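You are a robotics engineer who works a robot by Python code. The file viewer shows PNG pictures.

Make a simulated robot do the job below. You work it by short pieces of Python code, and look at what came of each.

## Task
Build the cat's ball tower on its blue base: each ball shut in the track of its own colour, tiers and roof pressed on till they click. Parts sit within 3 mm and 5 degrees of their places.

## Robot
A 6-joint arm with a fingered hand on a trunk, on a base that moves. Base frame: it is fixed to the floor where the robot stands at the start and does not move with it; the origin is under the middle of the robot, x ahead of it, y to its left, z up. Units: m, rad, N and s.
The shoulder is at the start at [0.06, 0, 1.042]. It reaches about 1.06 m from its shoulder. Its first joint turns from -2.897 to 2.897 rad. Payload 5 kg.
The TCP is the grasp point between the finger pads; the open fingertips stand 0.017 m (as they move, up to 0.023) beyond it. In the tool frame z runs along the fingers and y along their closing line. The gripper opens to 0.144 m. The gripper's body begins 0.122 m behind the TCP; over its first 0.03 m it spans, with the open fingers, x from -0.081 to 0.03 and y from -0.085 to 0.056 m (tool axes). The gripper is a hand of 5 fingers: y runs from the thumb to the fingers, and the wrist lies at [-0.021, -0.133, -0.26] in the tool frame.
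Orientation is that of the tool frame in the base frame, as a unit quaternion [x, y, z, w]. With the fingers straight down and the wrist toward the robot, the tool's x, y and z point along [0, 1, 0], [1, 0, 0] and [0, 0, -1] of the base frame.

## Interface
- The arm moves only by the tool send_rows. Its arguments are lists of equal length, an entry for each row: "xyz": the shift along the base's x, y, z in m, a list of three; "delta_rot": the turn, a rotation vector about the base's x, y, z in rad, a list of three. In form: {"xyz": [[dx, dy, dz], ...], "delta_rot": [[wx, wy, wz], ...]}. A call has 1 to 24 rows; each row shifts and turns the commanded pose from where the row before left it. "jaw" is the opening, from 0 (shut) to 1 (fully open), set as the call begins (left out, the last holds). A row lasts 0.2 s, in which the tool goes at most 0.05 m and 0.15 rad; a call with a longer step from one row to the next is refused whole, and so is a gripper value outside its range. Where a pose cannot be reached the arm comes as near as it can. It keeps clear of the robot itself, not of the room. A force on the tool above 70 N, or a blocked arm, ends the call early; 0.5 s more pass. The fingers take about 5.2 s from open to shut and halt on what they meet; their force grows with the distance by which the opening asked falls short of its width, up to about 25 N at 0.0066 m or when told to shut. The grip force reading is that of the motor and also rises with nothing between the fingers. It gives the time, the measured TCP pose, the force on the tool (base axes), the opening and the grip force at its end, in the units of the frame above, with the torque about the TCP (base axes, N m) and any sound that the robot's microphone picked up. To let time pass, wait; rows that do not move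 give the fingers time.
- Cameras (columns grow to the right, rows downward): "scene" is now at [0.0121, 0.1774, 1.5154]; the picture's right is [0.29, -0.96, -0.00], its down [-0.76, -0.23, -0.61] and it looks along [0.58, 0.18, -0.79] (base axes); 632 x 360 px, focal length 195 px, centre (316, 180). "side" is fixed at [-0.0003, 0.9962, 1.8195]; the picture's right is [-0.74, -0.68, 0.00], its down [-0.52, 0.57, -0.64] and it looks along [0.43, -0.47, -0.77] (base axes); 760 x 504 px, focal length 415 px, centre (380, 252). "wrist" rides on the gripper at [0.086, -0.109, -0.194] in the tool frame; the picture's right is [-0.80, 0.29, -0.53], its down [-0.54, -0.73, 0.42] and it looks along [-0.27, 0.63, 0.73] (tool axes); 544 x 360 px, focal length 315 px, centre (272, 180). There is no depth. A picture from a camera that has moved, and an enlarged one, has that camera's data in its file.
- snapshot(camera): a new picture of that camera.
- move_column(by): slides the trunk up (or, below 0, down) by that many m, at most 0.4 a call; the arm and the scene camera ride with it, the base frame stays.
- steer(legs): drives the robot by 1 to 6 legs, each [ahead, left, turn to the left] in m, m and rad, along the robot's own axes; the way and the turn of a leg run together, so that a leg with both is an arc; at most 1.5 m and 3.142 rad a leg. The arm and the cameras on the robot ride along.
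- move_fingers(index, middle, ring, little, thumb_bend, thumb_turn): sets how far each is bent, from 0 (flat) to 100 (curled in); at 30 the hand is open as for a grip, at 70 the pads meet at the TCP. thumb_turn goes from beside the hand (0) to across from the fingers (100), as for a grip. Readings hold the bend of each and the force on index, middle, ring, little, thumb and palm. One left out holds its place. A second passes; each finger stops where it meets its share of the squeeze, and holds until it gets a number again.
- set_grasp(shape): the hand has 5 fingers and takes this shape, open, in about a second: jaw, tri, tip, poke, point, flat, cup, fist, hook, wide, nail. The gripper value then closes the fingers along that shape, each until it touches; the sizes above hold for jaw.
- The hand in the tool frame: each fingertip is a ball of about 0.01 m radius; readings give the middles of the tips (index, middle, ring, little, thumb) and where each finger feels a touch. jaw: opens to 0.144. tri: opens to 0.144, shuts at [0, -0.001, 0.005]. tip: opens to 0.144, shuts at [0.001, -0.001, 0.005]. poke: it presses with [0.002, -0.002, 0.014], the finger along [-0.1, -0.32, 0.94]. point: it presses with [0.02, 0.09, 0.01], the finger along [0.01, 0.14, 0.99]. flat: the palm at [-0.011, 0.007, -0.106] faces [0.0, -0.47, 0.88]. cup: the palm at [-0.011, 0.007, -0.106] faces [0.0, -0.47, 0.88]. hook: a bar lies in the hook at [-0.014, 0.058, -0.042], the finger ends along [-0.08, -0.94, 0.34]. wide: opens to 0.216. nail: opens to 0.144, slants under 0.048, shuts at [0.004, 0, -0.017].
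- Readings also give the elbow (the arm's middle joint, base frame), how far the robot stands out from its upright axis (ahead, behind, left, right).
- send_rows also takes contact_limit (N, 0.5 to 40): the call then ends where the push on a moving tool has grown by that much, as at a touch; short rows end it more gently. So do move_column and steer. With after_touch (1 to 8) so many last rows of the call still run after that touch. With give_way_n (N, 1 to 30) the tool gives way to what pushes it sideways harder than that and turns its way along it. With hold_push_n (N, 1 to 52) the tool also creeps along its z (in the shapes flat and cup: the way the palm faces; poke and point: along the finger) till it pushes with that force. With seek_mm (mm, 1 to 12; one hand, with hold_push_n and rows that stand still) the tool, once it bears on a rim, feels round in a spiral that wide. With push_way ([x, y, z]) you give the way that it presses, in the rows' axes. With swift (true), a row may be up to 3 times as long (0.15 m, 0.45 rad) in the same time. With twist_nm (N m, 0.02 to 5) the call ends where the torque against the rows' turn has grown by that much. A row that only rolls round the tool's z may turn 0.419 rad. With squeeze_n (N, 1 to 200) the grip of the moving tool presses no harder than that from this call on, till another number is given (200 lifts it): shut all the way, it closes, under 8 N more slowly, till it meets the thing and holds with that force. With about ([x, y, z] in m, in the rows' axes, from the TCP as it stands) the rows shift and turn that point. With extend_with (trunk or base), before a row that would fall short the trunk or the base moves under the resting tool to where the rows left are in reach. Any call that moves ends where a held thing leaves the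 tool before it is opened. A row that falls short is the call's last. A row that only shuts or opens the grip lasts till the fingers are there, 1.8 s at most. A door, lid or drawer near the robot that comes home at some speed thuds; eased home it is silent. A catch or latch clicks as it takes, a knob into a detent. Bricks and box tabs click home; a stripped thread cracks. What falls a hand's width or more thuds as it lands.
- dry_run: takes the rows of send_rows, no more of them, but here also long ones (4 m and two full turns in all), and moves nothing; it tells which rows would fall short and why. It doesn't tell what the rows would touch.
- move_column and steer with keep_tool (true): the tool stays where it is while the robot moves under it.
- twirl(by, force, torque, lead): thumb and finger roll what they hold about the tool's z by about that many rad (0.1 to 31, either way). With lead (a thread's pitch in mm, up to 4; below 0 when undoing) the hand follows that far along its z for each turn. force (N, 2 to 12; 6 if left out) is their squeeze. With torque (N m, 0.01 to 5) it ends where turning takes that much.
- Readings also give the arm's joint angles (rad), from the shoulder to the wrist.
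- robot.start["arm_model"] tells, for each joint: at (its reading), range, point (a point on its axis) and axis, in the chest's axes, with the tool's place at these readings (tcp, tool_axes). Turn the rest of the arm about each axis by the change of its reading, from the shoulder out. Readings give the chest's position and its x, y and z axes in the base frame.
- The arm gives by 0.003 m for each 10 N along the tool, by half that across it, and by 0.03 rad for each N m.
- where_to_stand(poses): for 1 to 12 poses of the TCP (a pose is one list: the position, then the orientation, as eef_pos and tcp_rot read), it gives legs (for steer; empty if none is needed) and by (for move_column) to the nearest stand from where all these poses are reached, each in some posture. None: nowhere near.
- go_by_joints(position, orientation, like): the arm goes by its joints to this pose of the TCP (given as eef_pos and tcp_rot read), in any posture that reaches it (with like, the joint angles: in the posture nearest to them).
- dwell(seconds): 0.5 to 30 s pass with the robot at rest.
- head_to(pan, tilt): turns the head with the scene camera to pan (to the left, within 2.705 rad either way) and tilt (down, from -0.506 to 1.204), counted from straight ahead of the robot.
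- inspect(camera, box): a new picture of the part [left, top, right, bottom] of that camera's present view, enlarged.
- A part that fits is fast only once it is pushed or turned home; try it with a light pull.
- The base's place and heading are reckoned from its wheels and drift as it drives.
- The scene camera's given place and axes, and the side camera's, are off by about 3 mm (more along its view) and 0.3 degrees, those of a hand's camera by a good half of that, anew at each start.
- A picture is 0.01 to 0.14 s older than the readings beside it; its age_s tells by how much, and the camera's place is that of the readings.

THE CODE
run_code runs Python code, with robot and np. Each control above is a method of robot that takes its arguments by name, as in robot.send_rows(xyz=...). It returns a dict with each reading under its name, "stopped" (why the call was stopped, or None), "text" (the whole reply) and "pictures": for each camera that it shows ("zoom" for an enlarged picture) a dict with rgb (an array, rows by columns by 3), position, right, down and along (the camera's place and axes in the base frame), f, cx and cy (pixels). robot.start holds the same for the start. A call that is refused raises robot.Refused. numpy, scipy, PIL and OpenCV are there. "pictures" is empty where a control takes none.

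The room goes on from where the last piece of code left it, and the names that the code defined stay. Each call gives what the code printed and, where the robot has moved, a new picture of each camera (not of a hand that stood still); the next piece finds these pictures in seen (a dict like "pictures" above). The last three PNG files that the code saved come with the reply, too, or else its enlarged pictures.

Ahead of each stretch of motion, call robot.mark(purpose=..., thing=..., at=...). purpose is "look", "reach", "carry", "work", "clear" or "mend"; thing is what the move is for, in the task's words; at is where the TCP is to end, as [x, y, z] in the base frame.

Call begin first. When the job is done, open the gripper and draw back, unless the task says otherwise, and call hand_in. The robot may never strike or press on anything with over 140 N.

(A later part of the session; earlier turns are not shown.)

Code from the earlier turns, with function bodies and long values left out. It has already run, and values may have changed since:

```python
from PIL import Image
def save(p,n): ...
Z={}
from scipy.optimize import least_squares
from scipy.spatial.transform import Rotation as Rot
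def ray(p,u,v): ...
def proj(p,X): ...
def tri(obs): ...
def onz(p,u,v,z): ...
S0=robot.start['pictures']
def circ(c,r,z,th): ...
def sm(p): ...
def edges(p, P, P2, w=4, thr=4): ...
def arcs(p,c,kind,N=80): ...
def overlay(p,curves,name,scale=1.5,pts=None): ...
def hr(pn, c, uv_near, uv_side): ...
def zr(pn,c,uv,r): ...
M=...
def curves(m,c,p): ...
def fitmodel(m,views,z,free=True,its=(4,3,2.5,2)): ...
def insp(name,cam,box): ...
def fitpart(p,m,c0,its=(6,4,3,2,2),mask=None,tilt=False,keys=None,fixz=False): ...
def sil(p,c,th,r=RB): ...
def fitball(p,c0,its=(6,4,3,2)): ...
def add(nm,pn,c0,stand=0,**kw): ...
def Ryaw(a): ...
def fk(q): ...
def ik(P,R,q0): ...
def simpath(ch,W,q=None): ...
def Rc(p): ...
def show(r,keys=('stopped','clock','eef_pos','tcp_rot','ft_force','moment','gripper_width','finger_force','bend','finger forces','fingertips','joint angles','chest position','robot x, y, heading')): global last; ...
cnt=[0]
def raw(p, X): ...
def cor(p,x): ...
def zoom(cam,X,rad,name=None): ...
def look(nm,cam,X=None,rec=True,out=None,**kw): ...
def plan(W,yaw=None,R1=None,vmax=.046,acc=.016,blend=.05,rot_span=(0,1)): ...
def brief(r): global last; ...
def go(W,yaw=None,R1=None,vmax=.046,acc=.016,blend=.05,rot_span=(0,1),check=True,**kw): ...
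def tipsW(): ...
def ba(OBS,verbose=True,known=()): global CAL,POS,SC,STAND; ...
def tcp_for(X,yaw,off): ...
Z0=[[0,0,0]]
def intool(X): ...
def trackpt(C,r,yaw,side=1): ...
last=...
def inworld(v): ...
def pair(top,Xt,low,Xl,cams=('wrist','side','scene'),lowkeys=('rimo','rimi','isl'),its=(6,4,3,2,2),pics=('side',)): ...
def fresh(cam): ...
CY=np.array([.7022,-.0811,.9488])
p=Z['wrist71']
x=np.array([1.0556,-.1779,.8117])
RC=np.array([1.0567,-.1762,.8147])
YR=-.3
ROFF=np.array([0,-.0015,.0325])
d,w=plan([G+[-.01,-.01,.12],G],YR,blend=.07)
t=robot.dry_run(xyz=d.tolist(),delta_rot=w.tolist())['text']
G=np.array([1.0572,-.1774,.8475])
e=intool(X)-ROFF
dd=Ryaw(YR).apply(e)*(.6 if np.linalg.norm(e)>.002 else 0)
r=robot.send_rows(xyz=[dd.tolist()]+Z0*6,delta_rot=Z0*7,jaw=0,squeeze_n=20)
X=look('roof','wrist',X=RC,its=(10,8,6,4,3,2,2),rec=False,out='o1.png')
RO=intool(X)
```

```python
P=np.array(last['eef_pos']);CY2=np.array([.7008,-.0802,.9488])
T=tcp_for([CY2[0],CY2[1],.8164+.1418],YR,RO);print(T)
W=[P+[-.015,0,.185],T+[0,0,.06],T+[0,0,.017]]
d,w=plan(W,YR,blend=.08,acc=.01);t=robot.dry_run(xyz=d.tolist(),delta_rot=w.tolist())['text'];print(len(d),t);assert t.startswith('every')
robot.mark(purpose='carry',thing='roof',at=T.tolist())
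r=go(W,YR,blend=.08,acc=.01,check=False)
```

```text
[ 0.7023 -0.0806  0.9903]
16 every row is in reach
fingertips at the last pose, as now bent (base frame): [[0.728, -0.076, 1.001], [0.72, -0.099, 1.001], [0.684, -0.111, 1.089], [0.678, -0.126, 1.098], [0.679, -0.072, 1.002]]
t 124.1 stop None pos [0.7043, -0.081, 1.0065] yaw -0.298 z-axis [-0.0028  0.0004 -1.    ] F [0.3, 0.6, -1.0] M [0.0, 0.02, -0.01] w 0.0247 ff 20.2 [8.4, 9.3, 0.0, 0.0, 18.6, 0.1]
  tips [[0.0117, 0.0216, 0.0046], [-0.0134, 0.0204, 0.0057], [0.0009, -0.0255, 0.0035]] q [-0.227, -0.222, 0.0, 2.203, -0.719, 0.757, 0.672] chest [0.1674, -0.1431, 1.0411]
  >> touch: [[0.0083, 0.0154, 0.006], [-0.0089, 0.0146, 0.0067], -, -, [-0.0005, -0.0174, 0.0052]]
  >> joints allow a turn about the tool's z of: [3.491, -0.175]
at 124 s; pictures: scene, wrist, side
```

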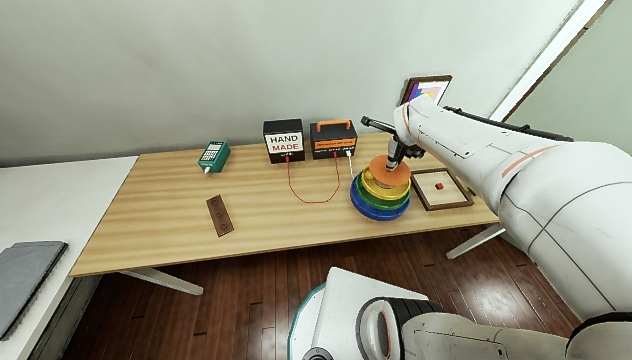

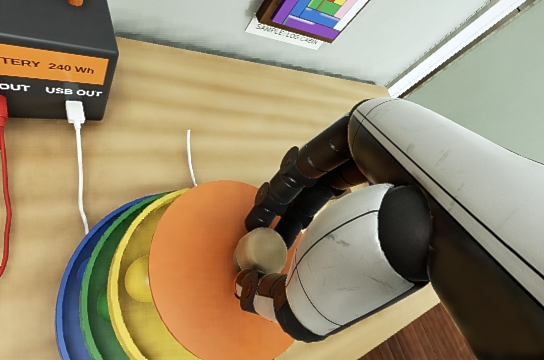

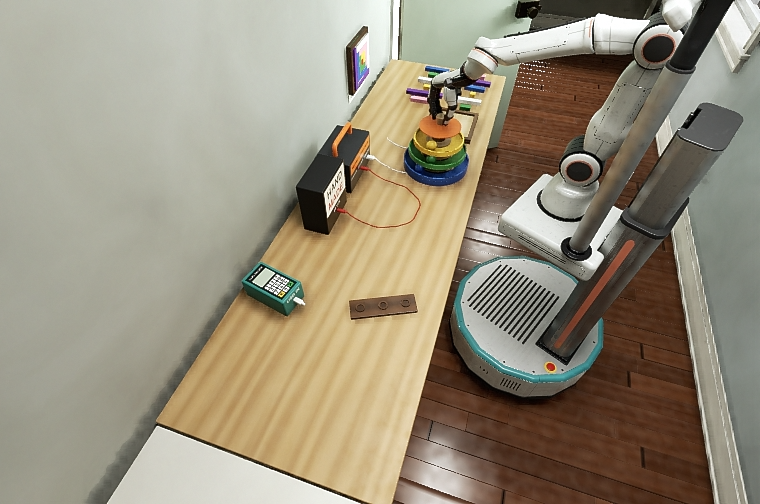

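```python
rr=M['roof']['disc'][0]
_arcs=arcs
def arcs(p,c,kind,N=80):
    a0=np.arctan2(p['position'][1]-c[1],p['position'][0]-c[0])
    if kind=='all': return np.linspace(0,2*np.pi,N,endpoint=False)
    if kind=='near': return a0+np.linspace(-1.2,1.2,N//2)
    h=np.arccos(min(.9,rr/np.linalg.norm(p['position'][:2]-np.array(c[:2]))))
    if kind=='snear': return a0+np.linspace(-h,h,N//2)
    if kind=='sfar': return a0+np.linspace(h,2*np.pi-h,N//2)
M['roof']={'disc':[rr,0,'sfar'],'low':[rr,-.004,'snear']}
for pn,x0 in [('wrist71',[1.0556,-.1779,.8117]),('scene70',[1.0554,-.1836,.8185]),('side72',[1.059,-.1803,.8218]),('wrist74',[1.0535,-.1761,.8147])]:
    x,q,_=fitpart(Z[pn],M['roof'],np.array(x0),its=(3,2,2),tilt=True);print(pn,cor(Z[pn],x[:3]),(np.r_[x[3:],0]+Rc(Z[pn])@CAL[Z[pn]['cam']][3:])[:2],q)
o=pair('roof',inworld(RO),'yellow',CY2,cams=('wrist','scene'),pics=('wrist','scene'),lowkeys=('rimo','rimi'));print(intool(o['wrist'][0]))
o=pair('roof',inworld(RO),'yellow',CY,cams=('side',),lowkeys=('rimo','rimi'))
```

```text
wrist71 [ 1.0571 -0.176   0.8155] [0.0018 0.0046] (0.01, 153)
scene70 [ 1.0607 -0.1773  0.8114] [0.0004 0.0066] (0.03, 152)
side72 [ 1.063  -0.1846  0.8096] [0.0011 0.0044] (0.23, 149)
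wrist74 [ 1.0552 -0.1755  0.8169] [0.0126 0.0105] (0.23, 124)
wrist top [ 0.7022 -0.0787  0.9747] (0.26, 109) tilt [0.0688 0.0173] low [ 0.7015 -0.078   0.9488] (0.21, 91)
scene top [ 0.7056 -0.0814  0.9725] (0.25, 139) tilt [0.0321 0.0446] low [ 0.7006 -0.0806  0.9488] (0.25, 196)
[ 0.0016 -0.0026  0.0318]
side top [ 0.7085 -0.0887  0.969 ] (0.25, 141) tilt [0.0218 0.0162] low [ 0.7023 -0.0804  0.9488] (0.24, 210)
at 124 s; pictures: o_wrist.png, o_scene.png, o_side.png
```

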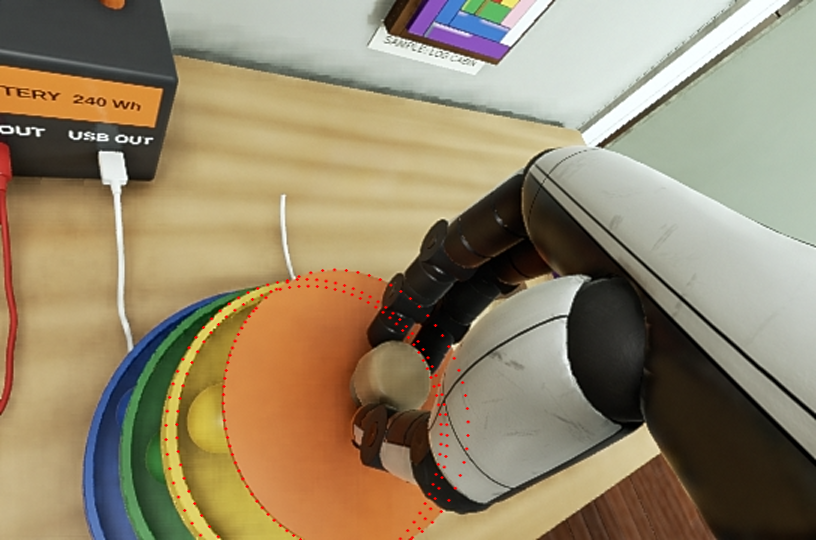

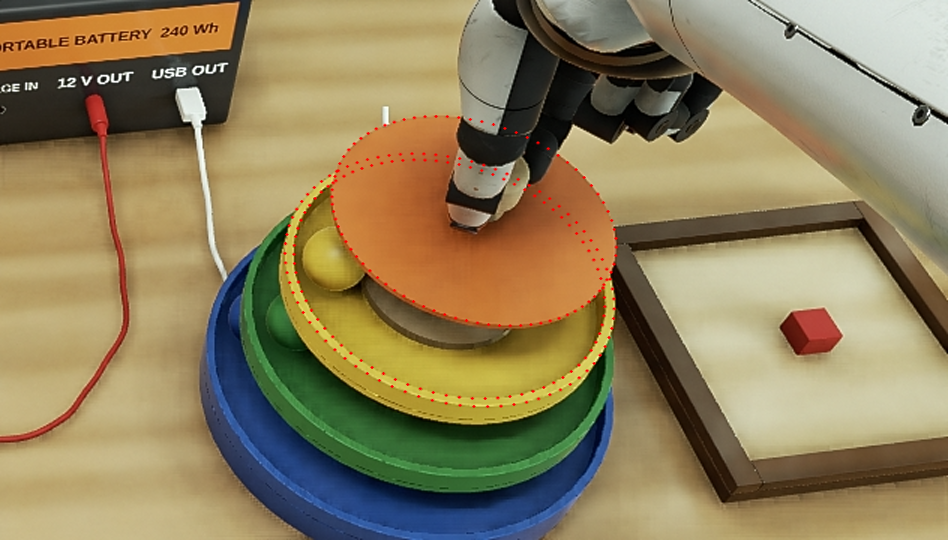

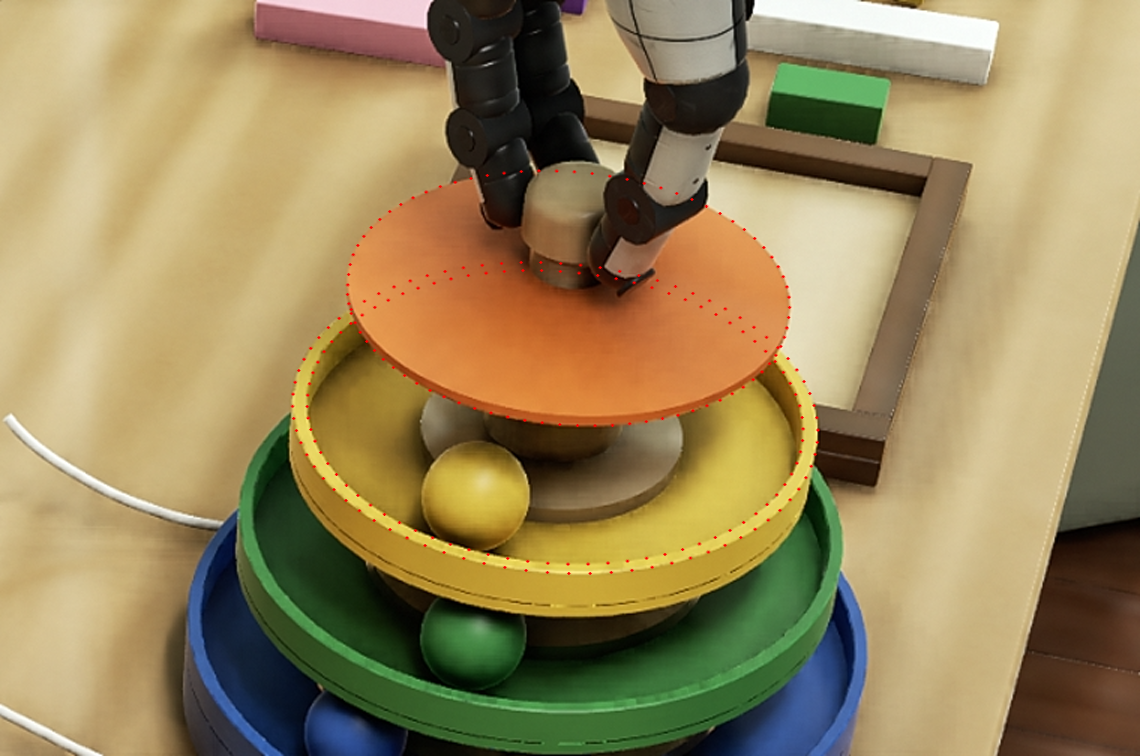

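```python
def roofjoint(o,pns,x0):
    x=np.r_[x0,0,0,rr]
    def pts(x,k,th,cam,p):
        Pp=Rot.from_rotvec([x[3],x[4],0]).apply(circ([0,0],x[5],M['roof'][k][1],th))+x[:3]+o[cam][2]
        return raw(p,Pp)
    for w in (8,5,3,2,2):
        obs=[]
        for cam,pn in pns.items():
            p=Z[pn]
            for k in M['roof']:
                th=arcs(p,o[cam][2],M['roof'][k][2],160);q,n,ok=edges(p,pts(x,k,th,cam,p),pts(x,k,th+.01,cam,p),w);obs.append((cam,p,k,th[ok],q[ok],n[ok]))
        s=least_squares(lambda x:np.concatenate([((proj(p,pts(x,k,th,cam,p))-q)*n).sum(1) for cam,p,k,th,q,n in obs]),x,loss='cauchy',f_scale=max(.7,w/4),x_scale=[.001]*3+[.01]*2+[.001]);x=s.x
    print('roof rel',x[:3],'tilt',x[3:5],'r',x[5],np.median(abs(s.fun)));return x
def roofmeas():
    o={};pns={}
    for cam in ('wrist','scene','side'):
        o.update(pair('roof',inworld(RO),'yellow',CY if cam=='side' else CY2,cams=(cam,),lowkeys=('rimo','rimi')));pns[cam]=f'{cam}{cnt[0]}'
    x=roofjoint(o,pns,o['wrist'][0]-o['wrist'][2])
    for cam in pns:
        p=Z[pns[cam]];v=o[cam][0]-p['position'];print(cam,'at that height',o[cam][0]+v*(x[2]+.9488-o[cam][0][2])/v[2]-o[cam][2])
    return x
x=roofmeas()
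```

```text
wrist top [ 0.7022 -0.0787  0.9748] (0.34, 109) tilt [0.0684 0.0189] low [ 0.7015 -0.078   0.9488] (0.2, 91)
scene top [ 0.7056 -0.0815  0.9725] (0.25, 137) tilt [0.0318 0.0443] low [ 0.7006 -0.0806  0.9488] (0.25, 196)
side top [ 0.7084 -0.0885  0.9691] (0.26, 140) tilt [0.0222 0.0167] low [ 0.7022 -0.0804  0.9488] (0.25, 210)
roof rel [0.0009 0.0001 0.0267] tilt [0.0229 0.0181] r 0.07361339814554714 0.2560046084776078
wrist at that height [ 0.0005 -0.0003  0.0267]
scene at that height [ 0.0021 -0.0002  0.0267]
side at that height [0.0008 0.0001 0.0267]
at 124 s; pictures: o_side.png
```

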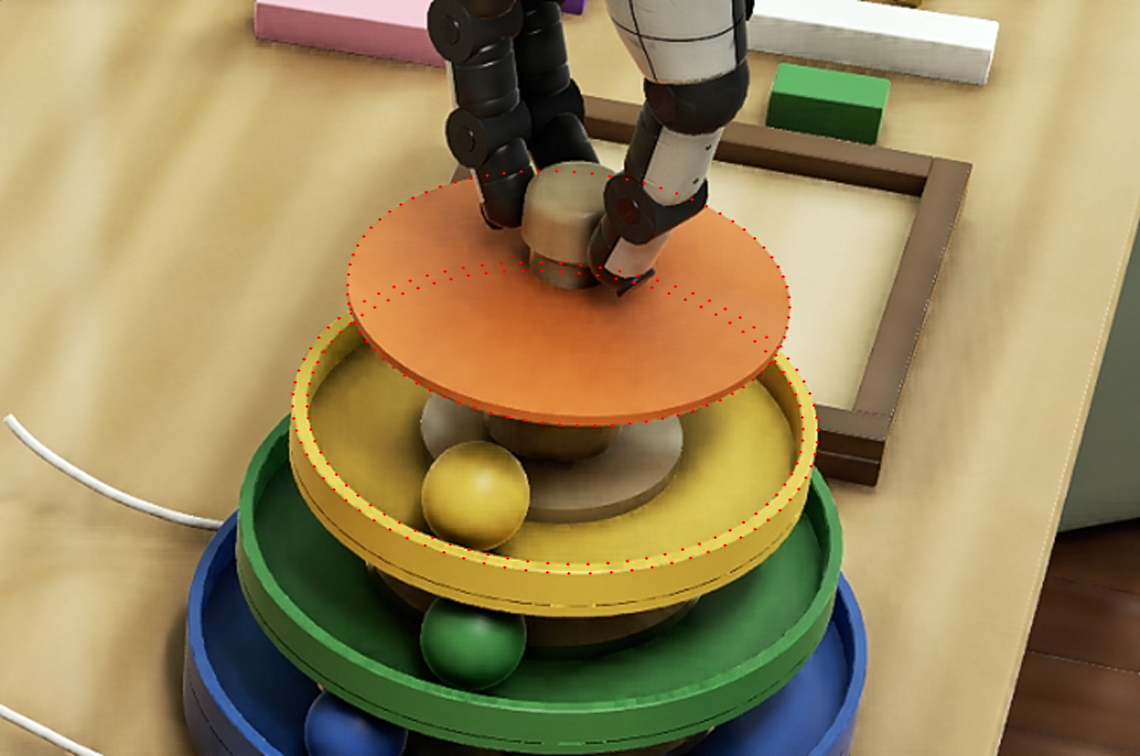

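```python
robot.mark(purpose='work',thing='roof',at=[.704,-.081,.990])
d=[[0,0,-.003]]*2+[[0,0,-.002]]*8+Z0*2
r=robot.send_rows(xyz=d,delta_rot=Z0*12,contact_limit=7);brief(r)
```

```text
t 126.6 stop stopped in row 10: the force on the tool changed by as much as was asked; the commanded pose now lies on the row's line, as far along as the tool got pos [0.7032, -0.0801, 0.9901] yaw -0.301 z-axis [ 0.  0. -1.] F [-1.4, -2.2, -1.1] M [-0.04, -0.05, 0.0] w 0.0252 ff 19.8 [7.6, 10.6, 0.0, 0.1, 18.4, 0.0]
  tips [[0.0113, 0.0195, 0.0049], [-0.0134, 0.0204, 0.0057], [-0.0004, -0.0257, 0.0039]] q [-0.23, -0.206, 0.0, 2.231, -0.745, 0.717, 0.73] chest [0.1672, -0.1433, 1.0411]
  >> touch: [[0.0081, 0.0142, 0.0063], [-0.0105, 0.0129, 0.006], -, -, [-0.0013, -0.0178, 0.0046]]
  >> joints allow a turn about the tool's z of: [3.491, -0.175]
  >> heard: snap
  >> stopped in row 10: the force on the tool changed by as much as was asked; the commanded pose now lies on the row's line, as far along as the tool got
at 127 s; pictures: scene, wrist, side
```

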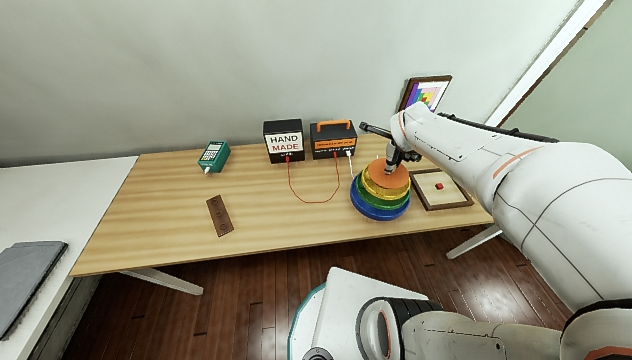

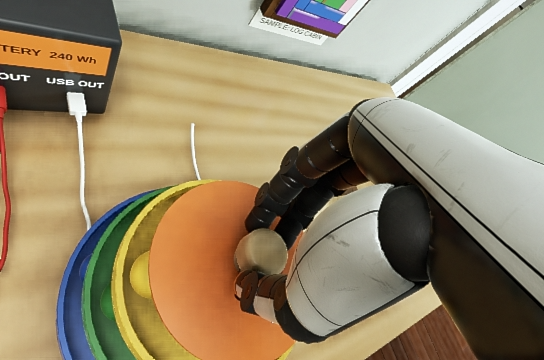

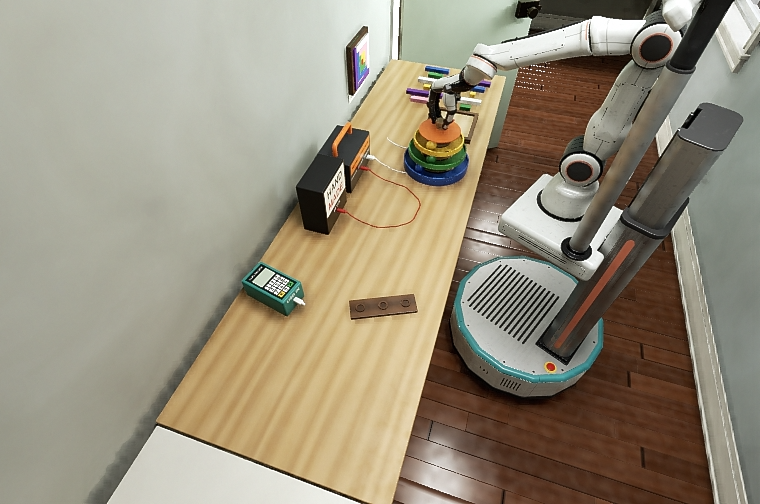

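```python
x=roofmeas()
```

```text
wrist top [ 0.7007 -0.0795  0.9588] (0.25, 101) tilt [0.0521 0.0247] low [ 0.7003 -0.0789  0.9488] (0.24, 100)
scene top [ 0.7033 -0.081   0.9567] (0.05, 136) tilt [0.0002 0.0105] low [ 0.7006 -0.0806  0.9488] (0.25, 197)
side top [ 0.708  -0.0891  0.9523] (0.24, 135) tilt [0.0011 0.0032] low [ 0.7022 -0.0804  0.9488] (0.25, 205)
roof rel [ 0.0003 -0.0002  0.0104] tilt [0.0017 0.0041] r 0.07361305175055026 0.2696779328135507
wrist at that height [ 0.0003 -0.0004  0.0104]
scene at that height [0.0004 0.0001 0.0104]
side at that height [ 0.0002 -0.0002  0.0104]
at 127 s; pictures: o_side.png
```

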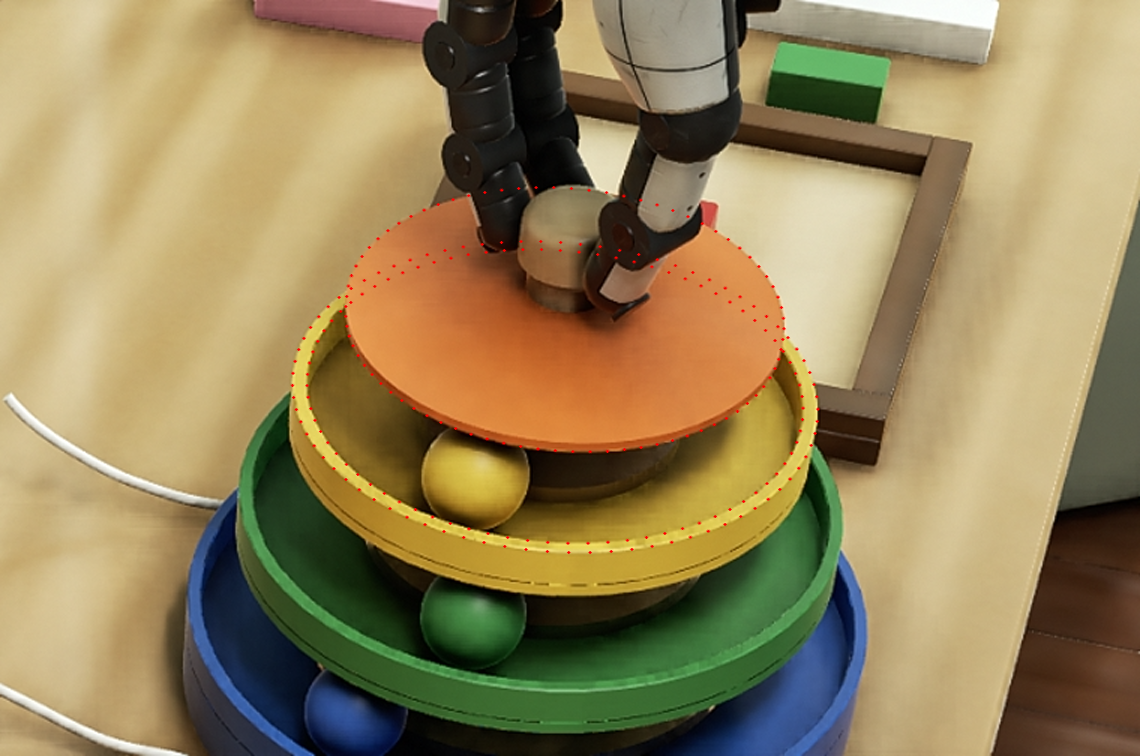

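```python
robot.mark(purpose='work',thing='roof',at=[.7032,-.0801,.990])
r=robot.send_rows(xyz=[[0,0,-.0017]]*3+Z0*2,delta_rot=Z0*5,contact_limit=20);brief(r)
assert r['stopped'] is None
r=robot.send_rows(xyz=[[0,0,.002],[0,0,.002],[0,0,.001]]+Z0*4,delta_rot=Z0*7);brief(r)
```

```text
t 128.0 stop None pos [0.7039, -0.0801, 0.9904] yaw -0.297 z-axis [ 0.0028 -0.0004 -1.    ] F [-3.6, -2.0, 11.6] M [-0.05, 0.06, -0.03] w 0.0257 ff 19.5 [7.8, 11.6, 0.0, 0.0, 21.6, 0.0]
  tips [[0.0113, 0.0195, 0.0049], [-0.0132, 0.0198, 0.006], [0.0002, -0.0272, 0.0039]] q [-0.23, -0.204, 0.0, 2.232, -0.747, 0.71, 0.735] chest [0.1674, -0.1431, 1.0423]
  >> mean force: [-3.74, -2.31, 10.46]
  >> touch: [[0.0081, 0.0137, 0.0053], [-0.0097, 0.0135, 0.0056], -, -, [-0.0008, -0.0193, 0.0049]]
  >> joints allow a turn about the tool's z of: [3.491, -0.175]
t 129.5 stop None pos [0.7039, -0.0804, 0.9909] yaw -0.301 z-axis [ 0.  0. -1.] F [-2.0, 0.7, 1.2] M [-0.04, 0.0, -0.03] w 0.0255 ff 19.7 [7.5, 10.0, 0.1, 0.1, 19.4, 0.0]
  tips [[0.0113, 0.0195, 0.0049], [-0.0132, 0.0198, 0.006], [0.0002, -0.0272, 0.0039]] q [-0.227, -0.204, 0.0, 2.231, -0.74, 0.714, 0.726] chest [0.1679, -0.1428, 1.0422]
  >> mean force: [-2.7, 0.49, 1.23]
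  >> touch: [[0.0087, 0.013, 0.0067], [-0.0093, 0.0131, 0.0059], -, -, [-0.0005, -0.0194, 0.0051]]
  >> joints allow a turn about the tool's z of: [3.491, -0.175]
at 130 s; pictures: scene, wrist, side
```

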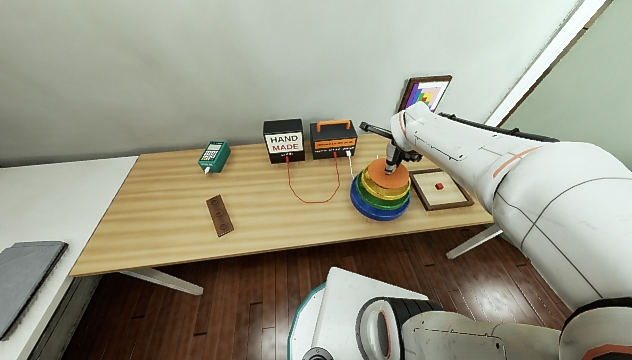

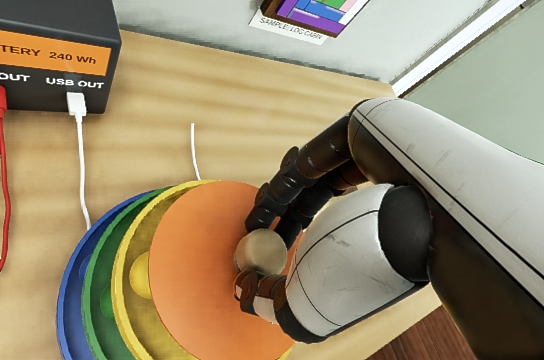

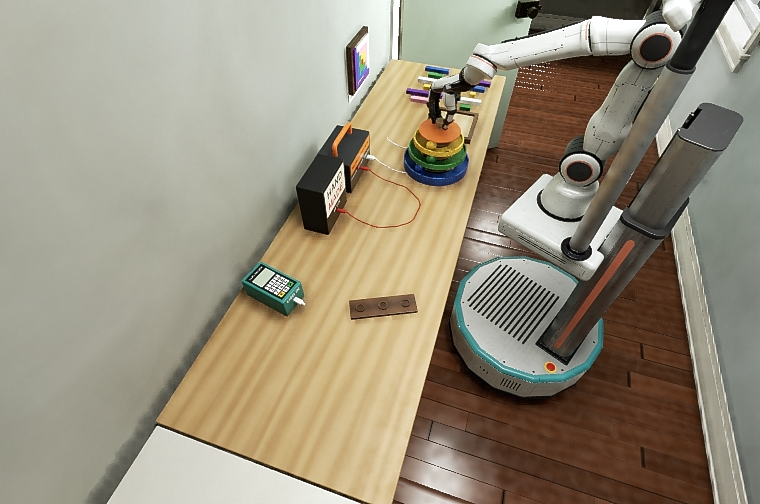

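```python
robot.mark(purpose='work',thing='roof',at=[.7035,-.0803,.991])
r=robot.send_rows(xyz=[[-.0002,0,.0009]]*2+Z0*4,delta_rot=Z0*6);brief(r)
```

```text
t 130.9 stop None pos [0.7037, -0.0801, 0.9907] yaw -0.299 z-axis [ 0.0016  0.0012 -1.    ] F [-1.7, 3.7, -0.8] M [-0.04, -0.04, 0.01] w 0.0254 ff 20.0 [8.5, 9.2, 0.1, 0.0, 19.0, 0.1]
  tips [[0.0113, 0.0195, 0.0049], [-0.013, 0.0201, 0.0055], [0.0009, -0.0267, 0.0042]] q [-0.225, -0.208, 0.0, 2.231, -0.737, 0.712, 0.721] chest [0.1683, -0.1431, 1.0432]
  >> mean force: [-1.03, 3.69, -1.13]
  >> touch: [[0.0093, 0.0146, 0.0063], [-0.0091, 0.0129, 0.0053], -, -, [0.0, -0.0184, 0.0052]]
  >> joints allow a turn about the tool's z of: [3.491, -0.175]
at 131 s; pictures: scene, wrist, side
```

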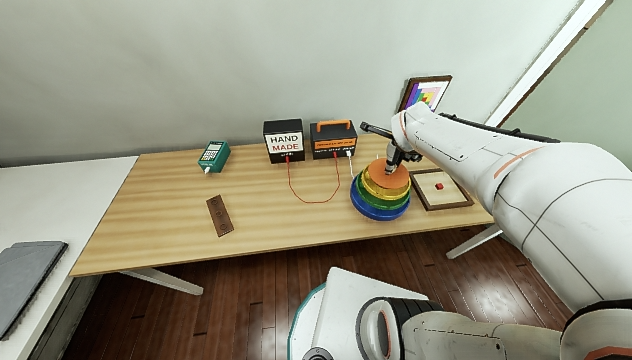

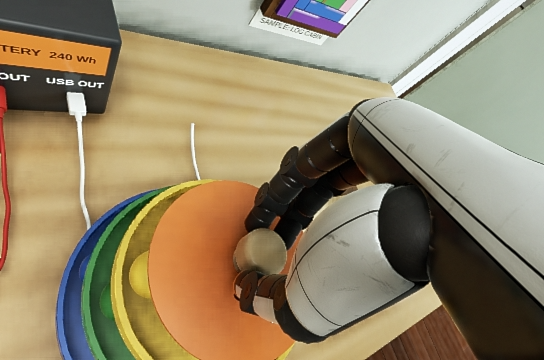

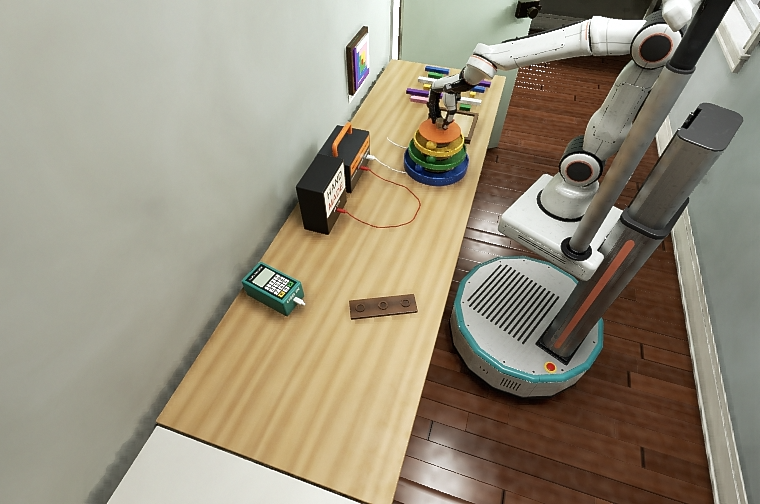

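```python
robot.mark(purpose='work',thing='roof',at=[.7035,-.080,.991])
r=robot.send_rows(xyz=[[0,.0002,.0006]]*2+Z0*4,delta_rot=Z0*6);brief(r)
```

```text
t 132.2 stop None pos [0.7038, -0.0799, 0.9909] yaw -0.301 z-axis [ 0.  0. -1.] F [-1.9, -1.1, -3.5] M [-0.05, 0.02, -0.04] w 0.0254 ff 19.8 [7.6, 10.3, 0.1, 0.0, 18.2, 0.0]
  tips [[0.0113, 0.0195, 0.0049], [-0.013, 0.0201, 0.0055], [0.0009, -0.0267, 0.0042]] q [-0.229, -0.206, 0.0, 2.231, -0.744, 0.717, 0.726] chest [0.1684, -0.1434, 1.0432]
  >> mean force: [-1.65, 0.1, -4.56]
  >> touch: [[0.0087, 0.0139, 0.006], [-0.0091, 0.0131, 0.0064], -, -, [-0.0008, -0.0193, 0.0048]]
  >> joints allow a turn about the tool's z of: [3.491, -0.175]
at 132 s; pictures: scene, wrist, side
```

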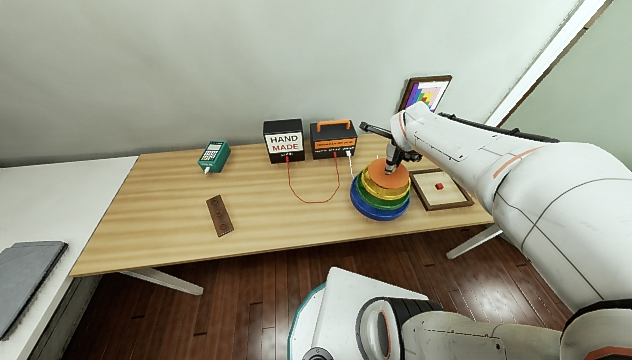

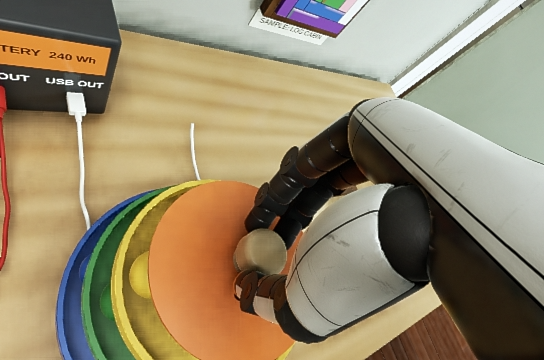

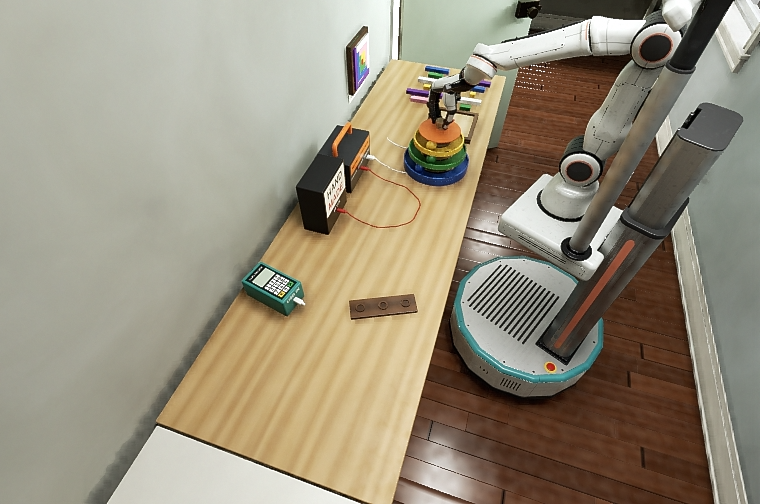

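```python
P=np.array(last['eef_pos']);E=P+[-.01,-.05,.15]
robot.mark(purpose='clear',thing='roof',at=E.tolist())
r=robot.send_rows(xyz=Z0,delta_rot=Z0,jaw=.36);brief(r)
assert r['gripper_width']>.045 and 'pop' not in r['text']
r=go([P+[0,0,.08],E],YR,acc=.01,jaw=.8,check=False)
```

```text
t 133.9 stop None pos [0.7031, -0.0805, 0.9922] yaw -0.299 z-axis [-0.0028  0.0004 -1.    ] F [0.1, 0.8, 0.6] M [-0.01, 0.02, 0.03] w 0.0525 ff 0.1 [0.1, 0.0, 0.0, 0.1, 0.1, 0.0]
  tips [[0.0109, 0.0349, 0.006], [-0.0115, 0.0363, 0.006], [0.0001, -0.0368, 0.004]] q [-0.227, -0.206, 0.0, 2.227, -0.737, 0.719, 0.719] chest [0.1684, -0.1434, 1.0432]
  >> mean force: [-0.5, -0.07, -1.14]
  >> joints allow a turn about the tool's z of: [3.491, -0.175]
t 135.9 stop None pos [0.6937, -0.1309, 1.1408] yaw -0.299 z-axis [-0.0012  0.0016 -1.    ] F [0.2, 0.1, 0.9] M [0.0, -0.01, -0.04] w 0.1133 ff 0.1 [0.0, 0.0, 0.0, 0.1, 0.0, 0.0]
  tips [[0.0132, 0.067, 0.0058], [-0.0123, 0.0668, 0.0051], [0.0, -0.0689, 0.0038]] q [-0.086, -0.332, 0.0, 1.969, -0.578, 1.073, 0.209] chest [0.1682, -0.1435, 1.0432]
  >> joints allow a turn about the tool's z of: [1.92, -2.269]
at 136 s; pictures: scene, wrist, side
```

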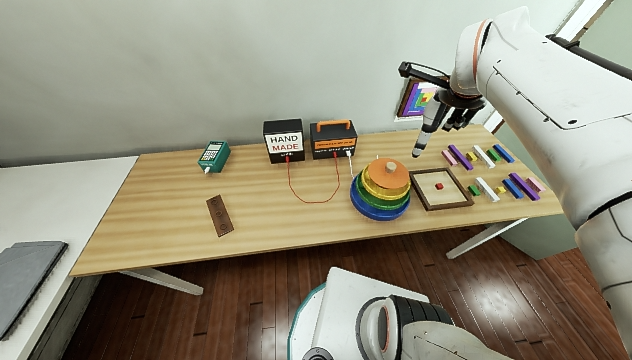

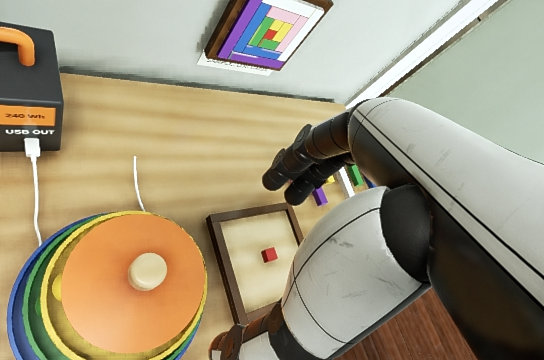

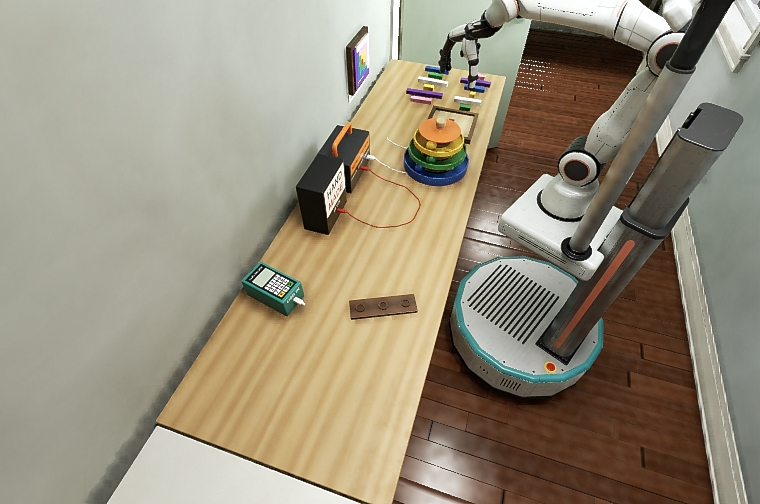

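```python
M['roof']['disc'][0]=M['roof']['low'][0]=.0736
for cam,C in (('side',CY),('scene',CY2)):
    print(cam)
    pair('roof',C+[0,0,.0104],'yellow',C,cams=(cam,),lowkeys=('rimo','rimi'),pics=())
    p=Z[f'{cam}{cnt[0]}']
    for nm,z in (('yellow',.9488),('green',.9038),('blue',.8589)):
        m={k:[M[nm][k][0],M[nm][k][1],'near'] for k in ('rimo','rimi')}
        x0=raw(p,[C[0],C[1],z]);x,q,_=fitpart(p,m,x0,its=(3,2,2),fixz=True);x[2]=x0[2];print('  ',nm,cor(p,x),q)
save(Z[zoom('side',CY-[0,0,.04],.16)],'f1.png');save(Z[zoom('scene',CY2-[0,0,.04],.16)],'f2.png')
a=np.asarray(S0['side']['rgb'])[40:460,150:520];b=np.asarray(seen['side']['rgb'])[40:460,150:520]
Image.fromarray(np.hstack([a,b]).astype(np.uint8)).resize((1332,756)).save('f3.png')
```

```text
side
side top [ 0.7025 -0.0807  0.9591] (0.25, 153) tilt [0.0015 0.003 ] low [ 0.7022 -0.0804  0.9488] (0.25, 206)
   yellow [ 0.7021 -0.0805  0.9488] (0.24, 160)
   green [ 0.7021 -0.0807  0.9038] (0.26, 159)
   blue [ 0.7023 -0.0813  0.8589] (0.25, 53)
scene
scene top [ 0.6995 -0.0802  0.9607] (0.22, 151) tilt [0.001  0.0079] low [ 0.7005 -0.0806  0.9488] (0.25, 197)
   yellow [ 0.7005 -0.0804  0.9488] (0.0, 158)
   green [ 0.7006 -0.0804  0.9038] (0.24, 154)
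   blue [ 0.7006 -0.0804  0.8589] (0.24, 160)
at 136 s; pictures: f1.png, f2.png, f3.png
```

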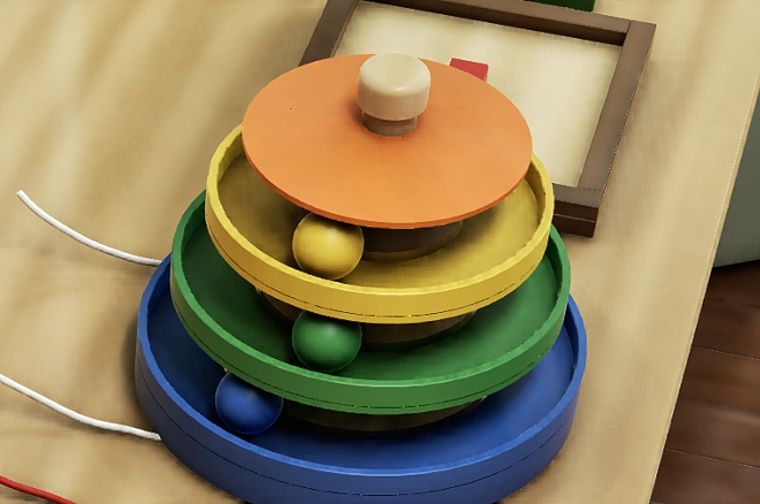

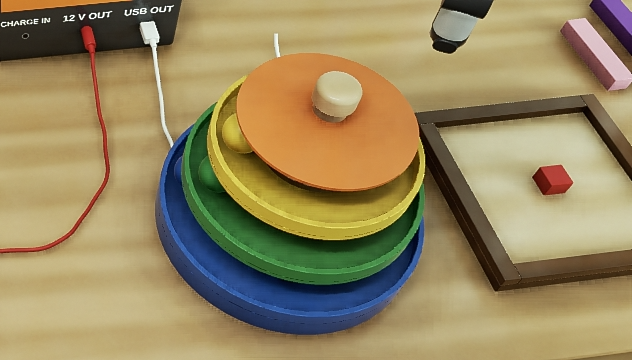

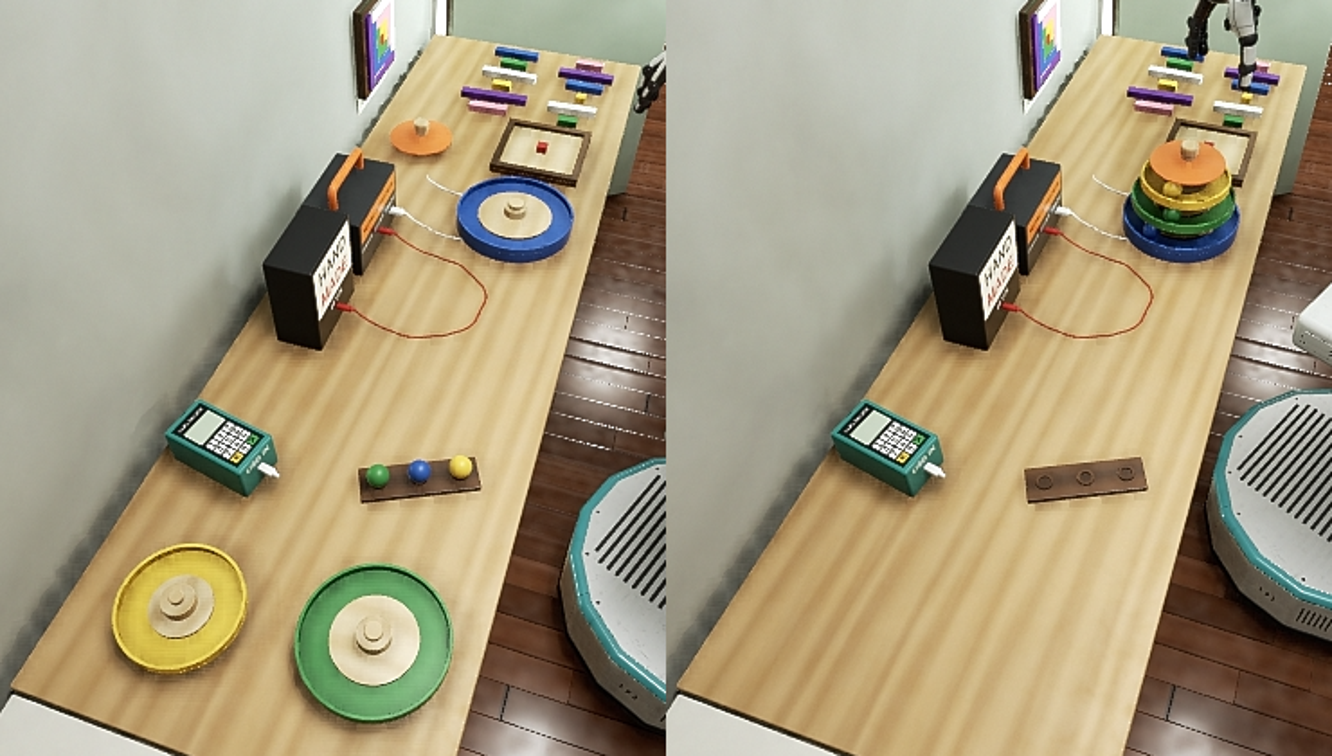

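Request:
hand_in()

```text
Handed in.
```

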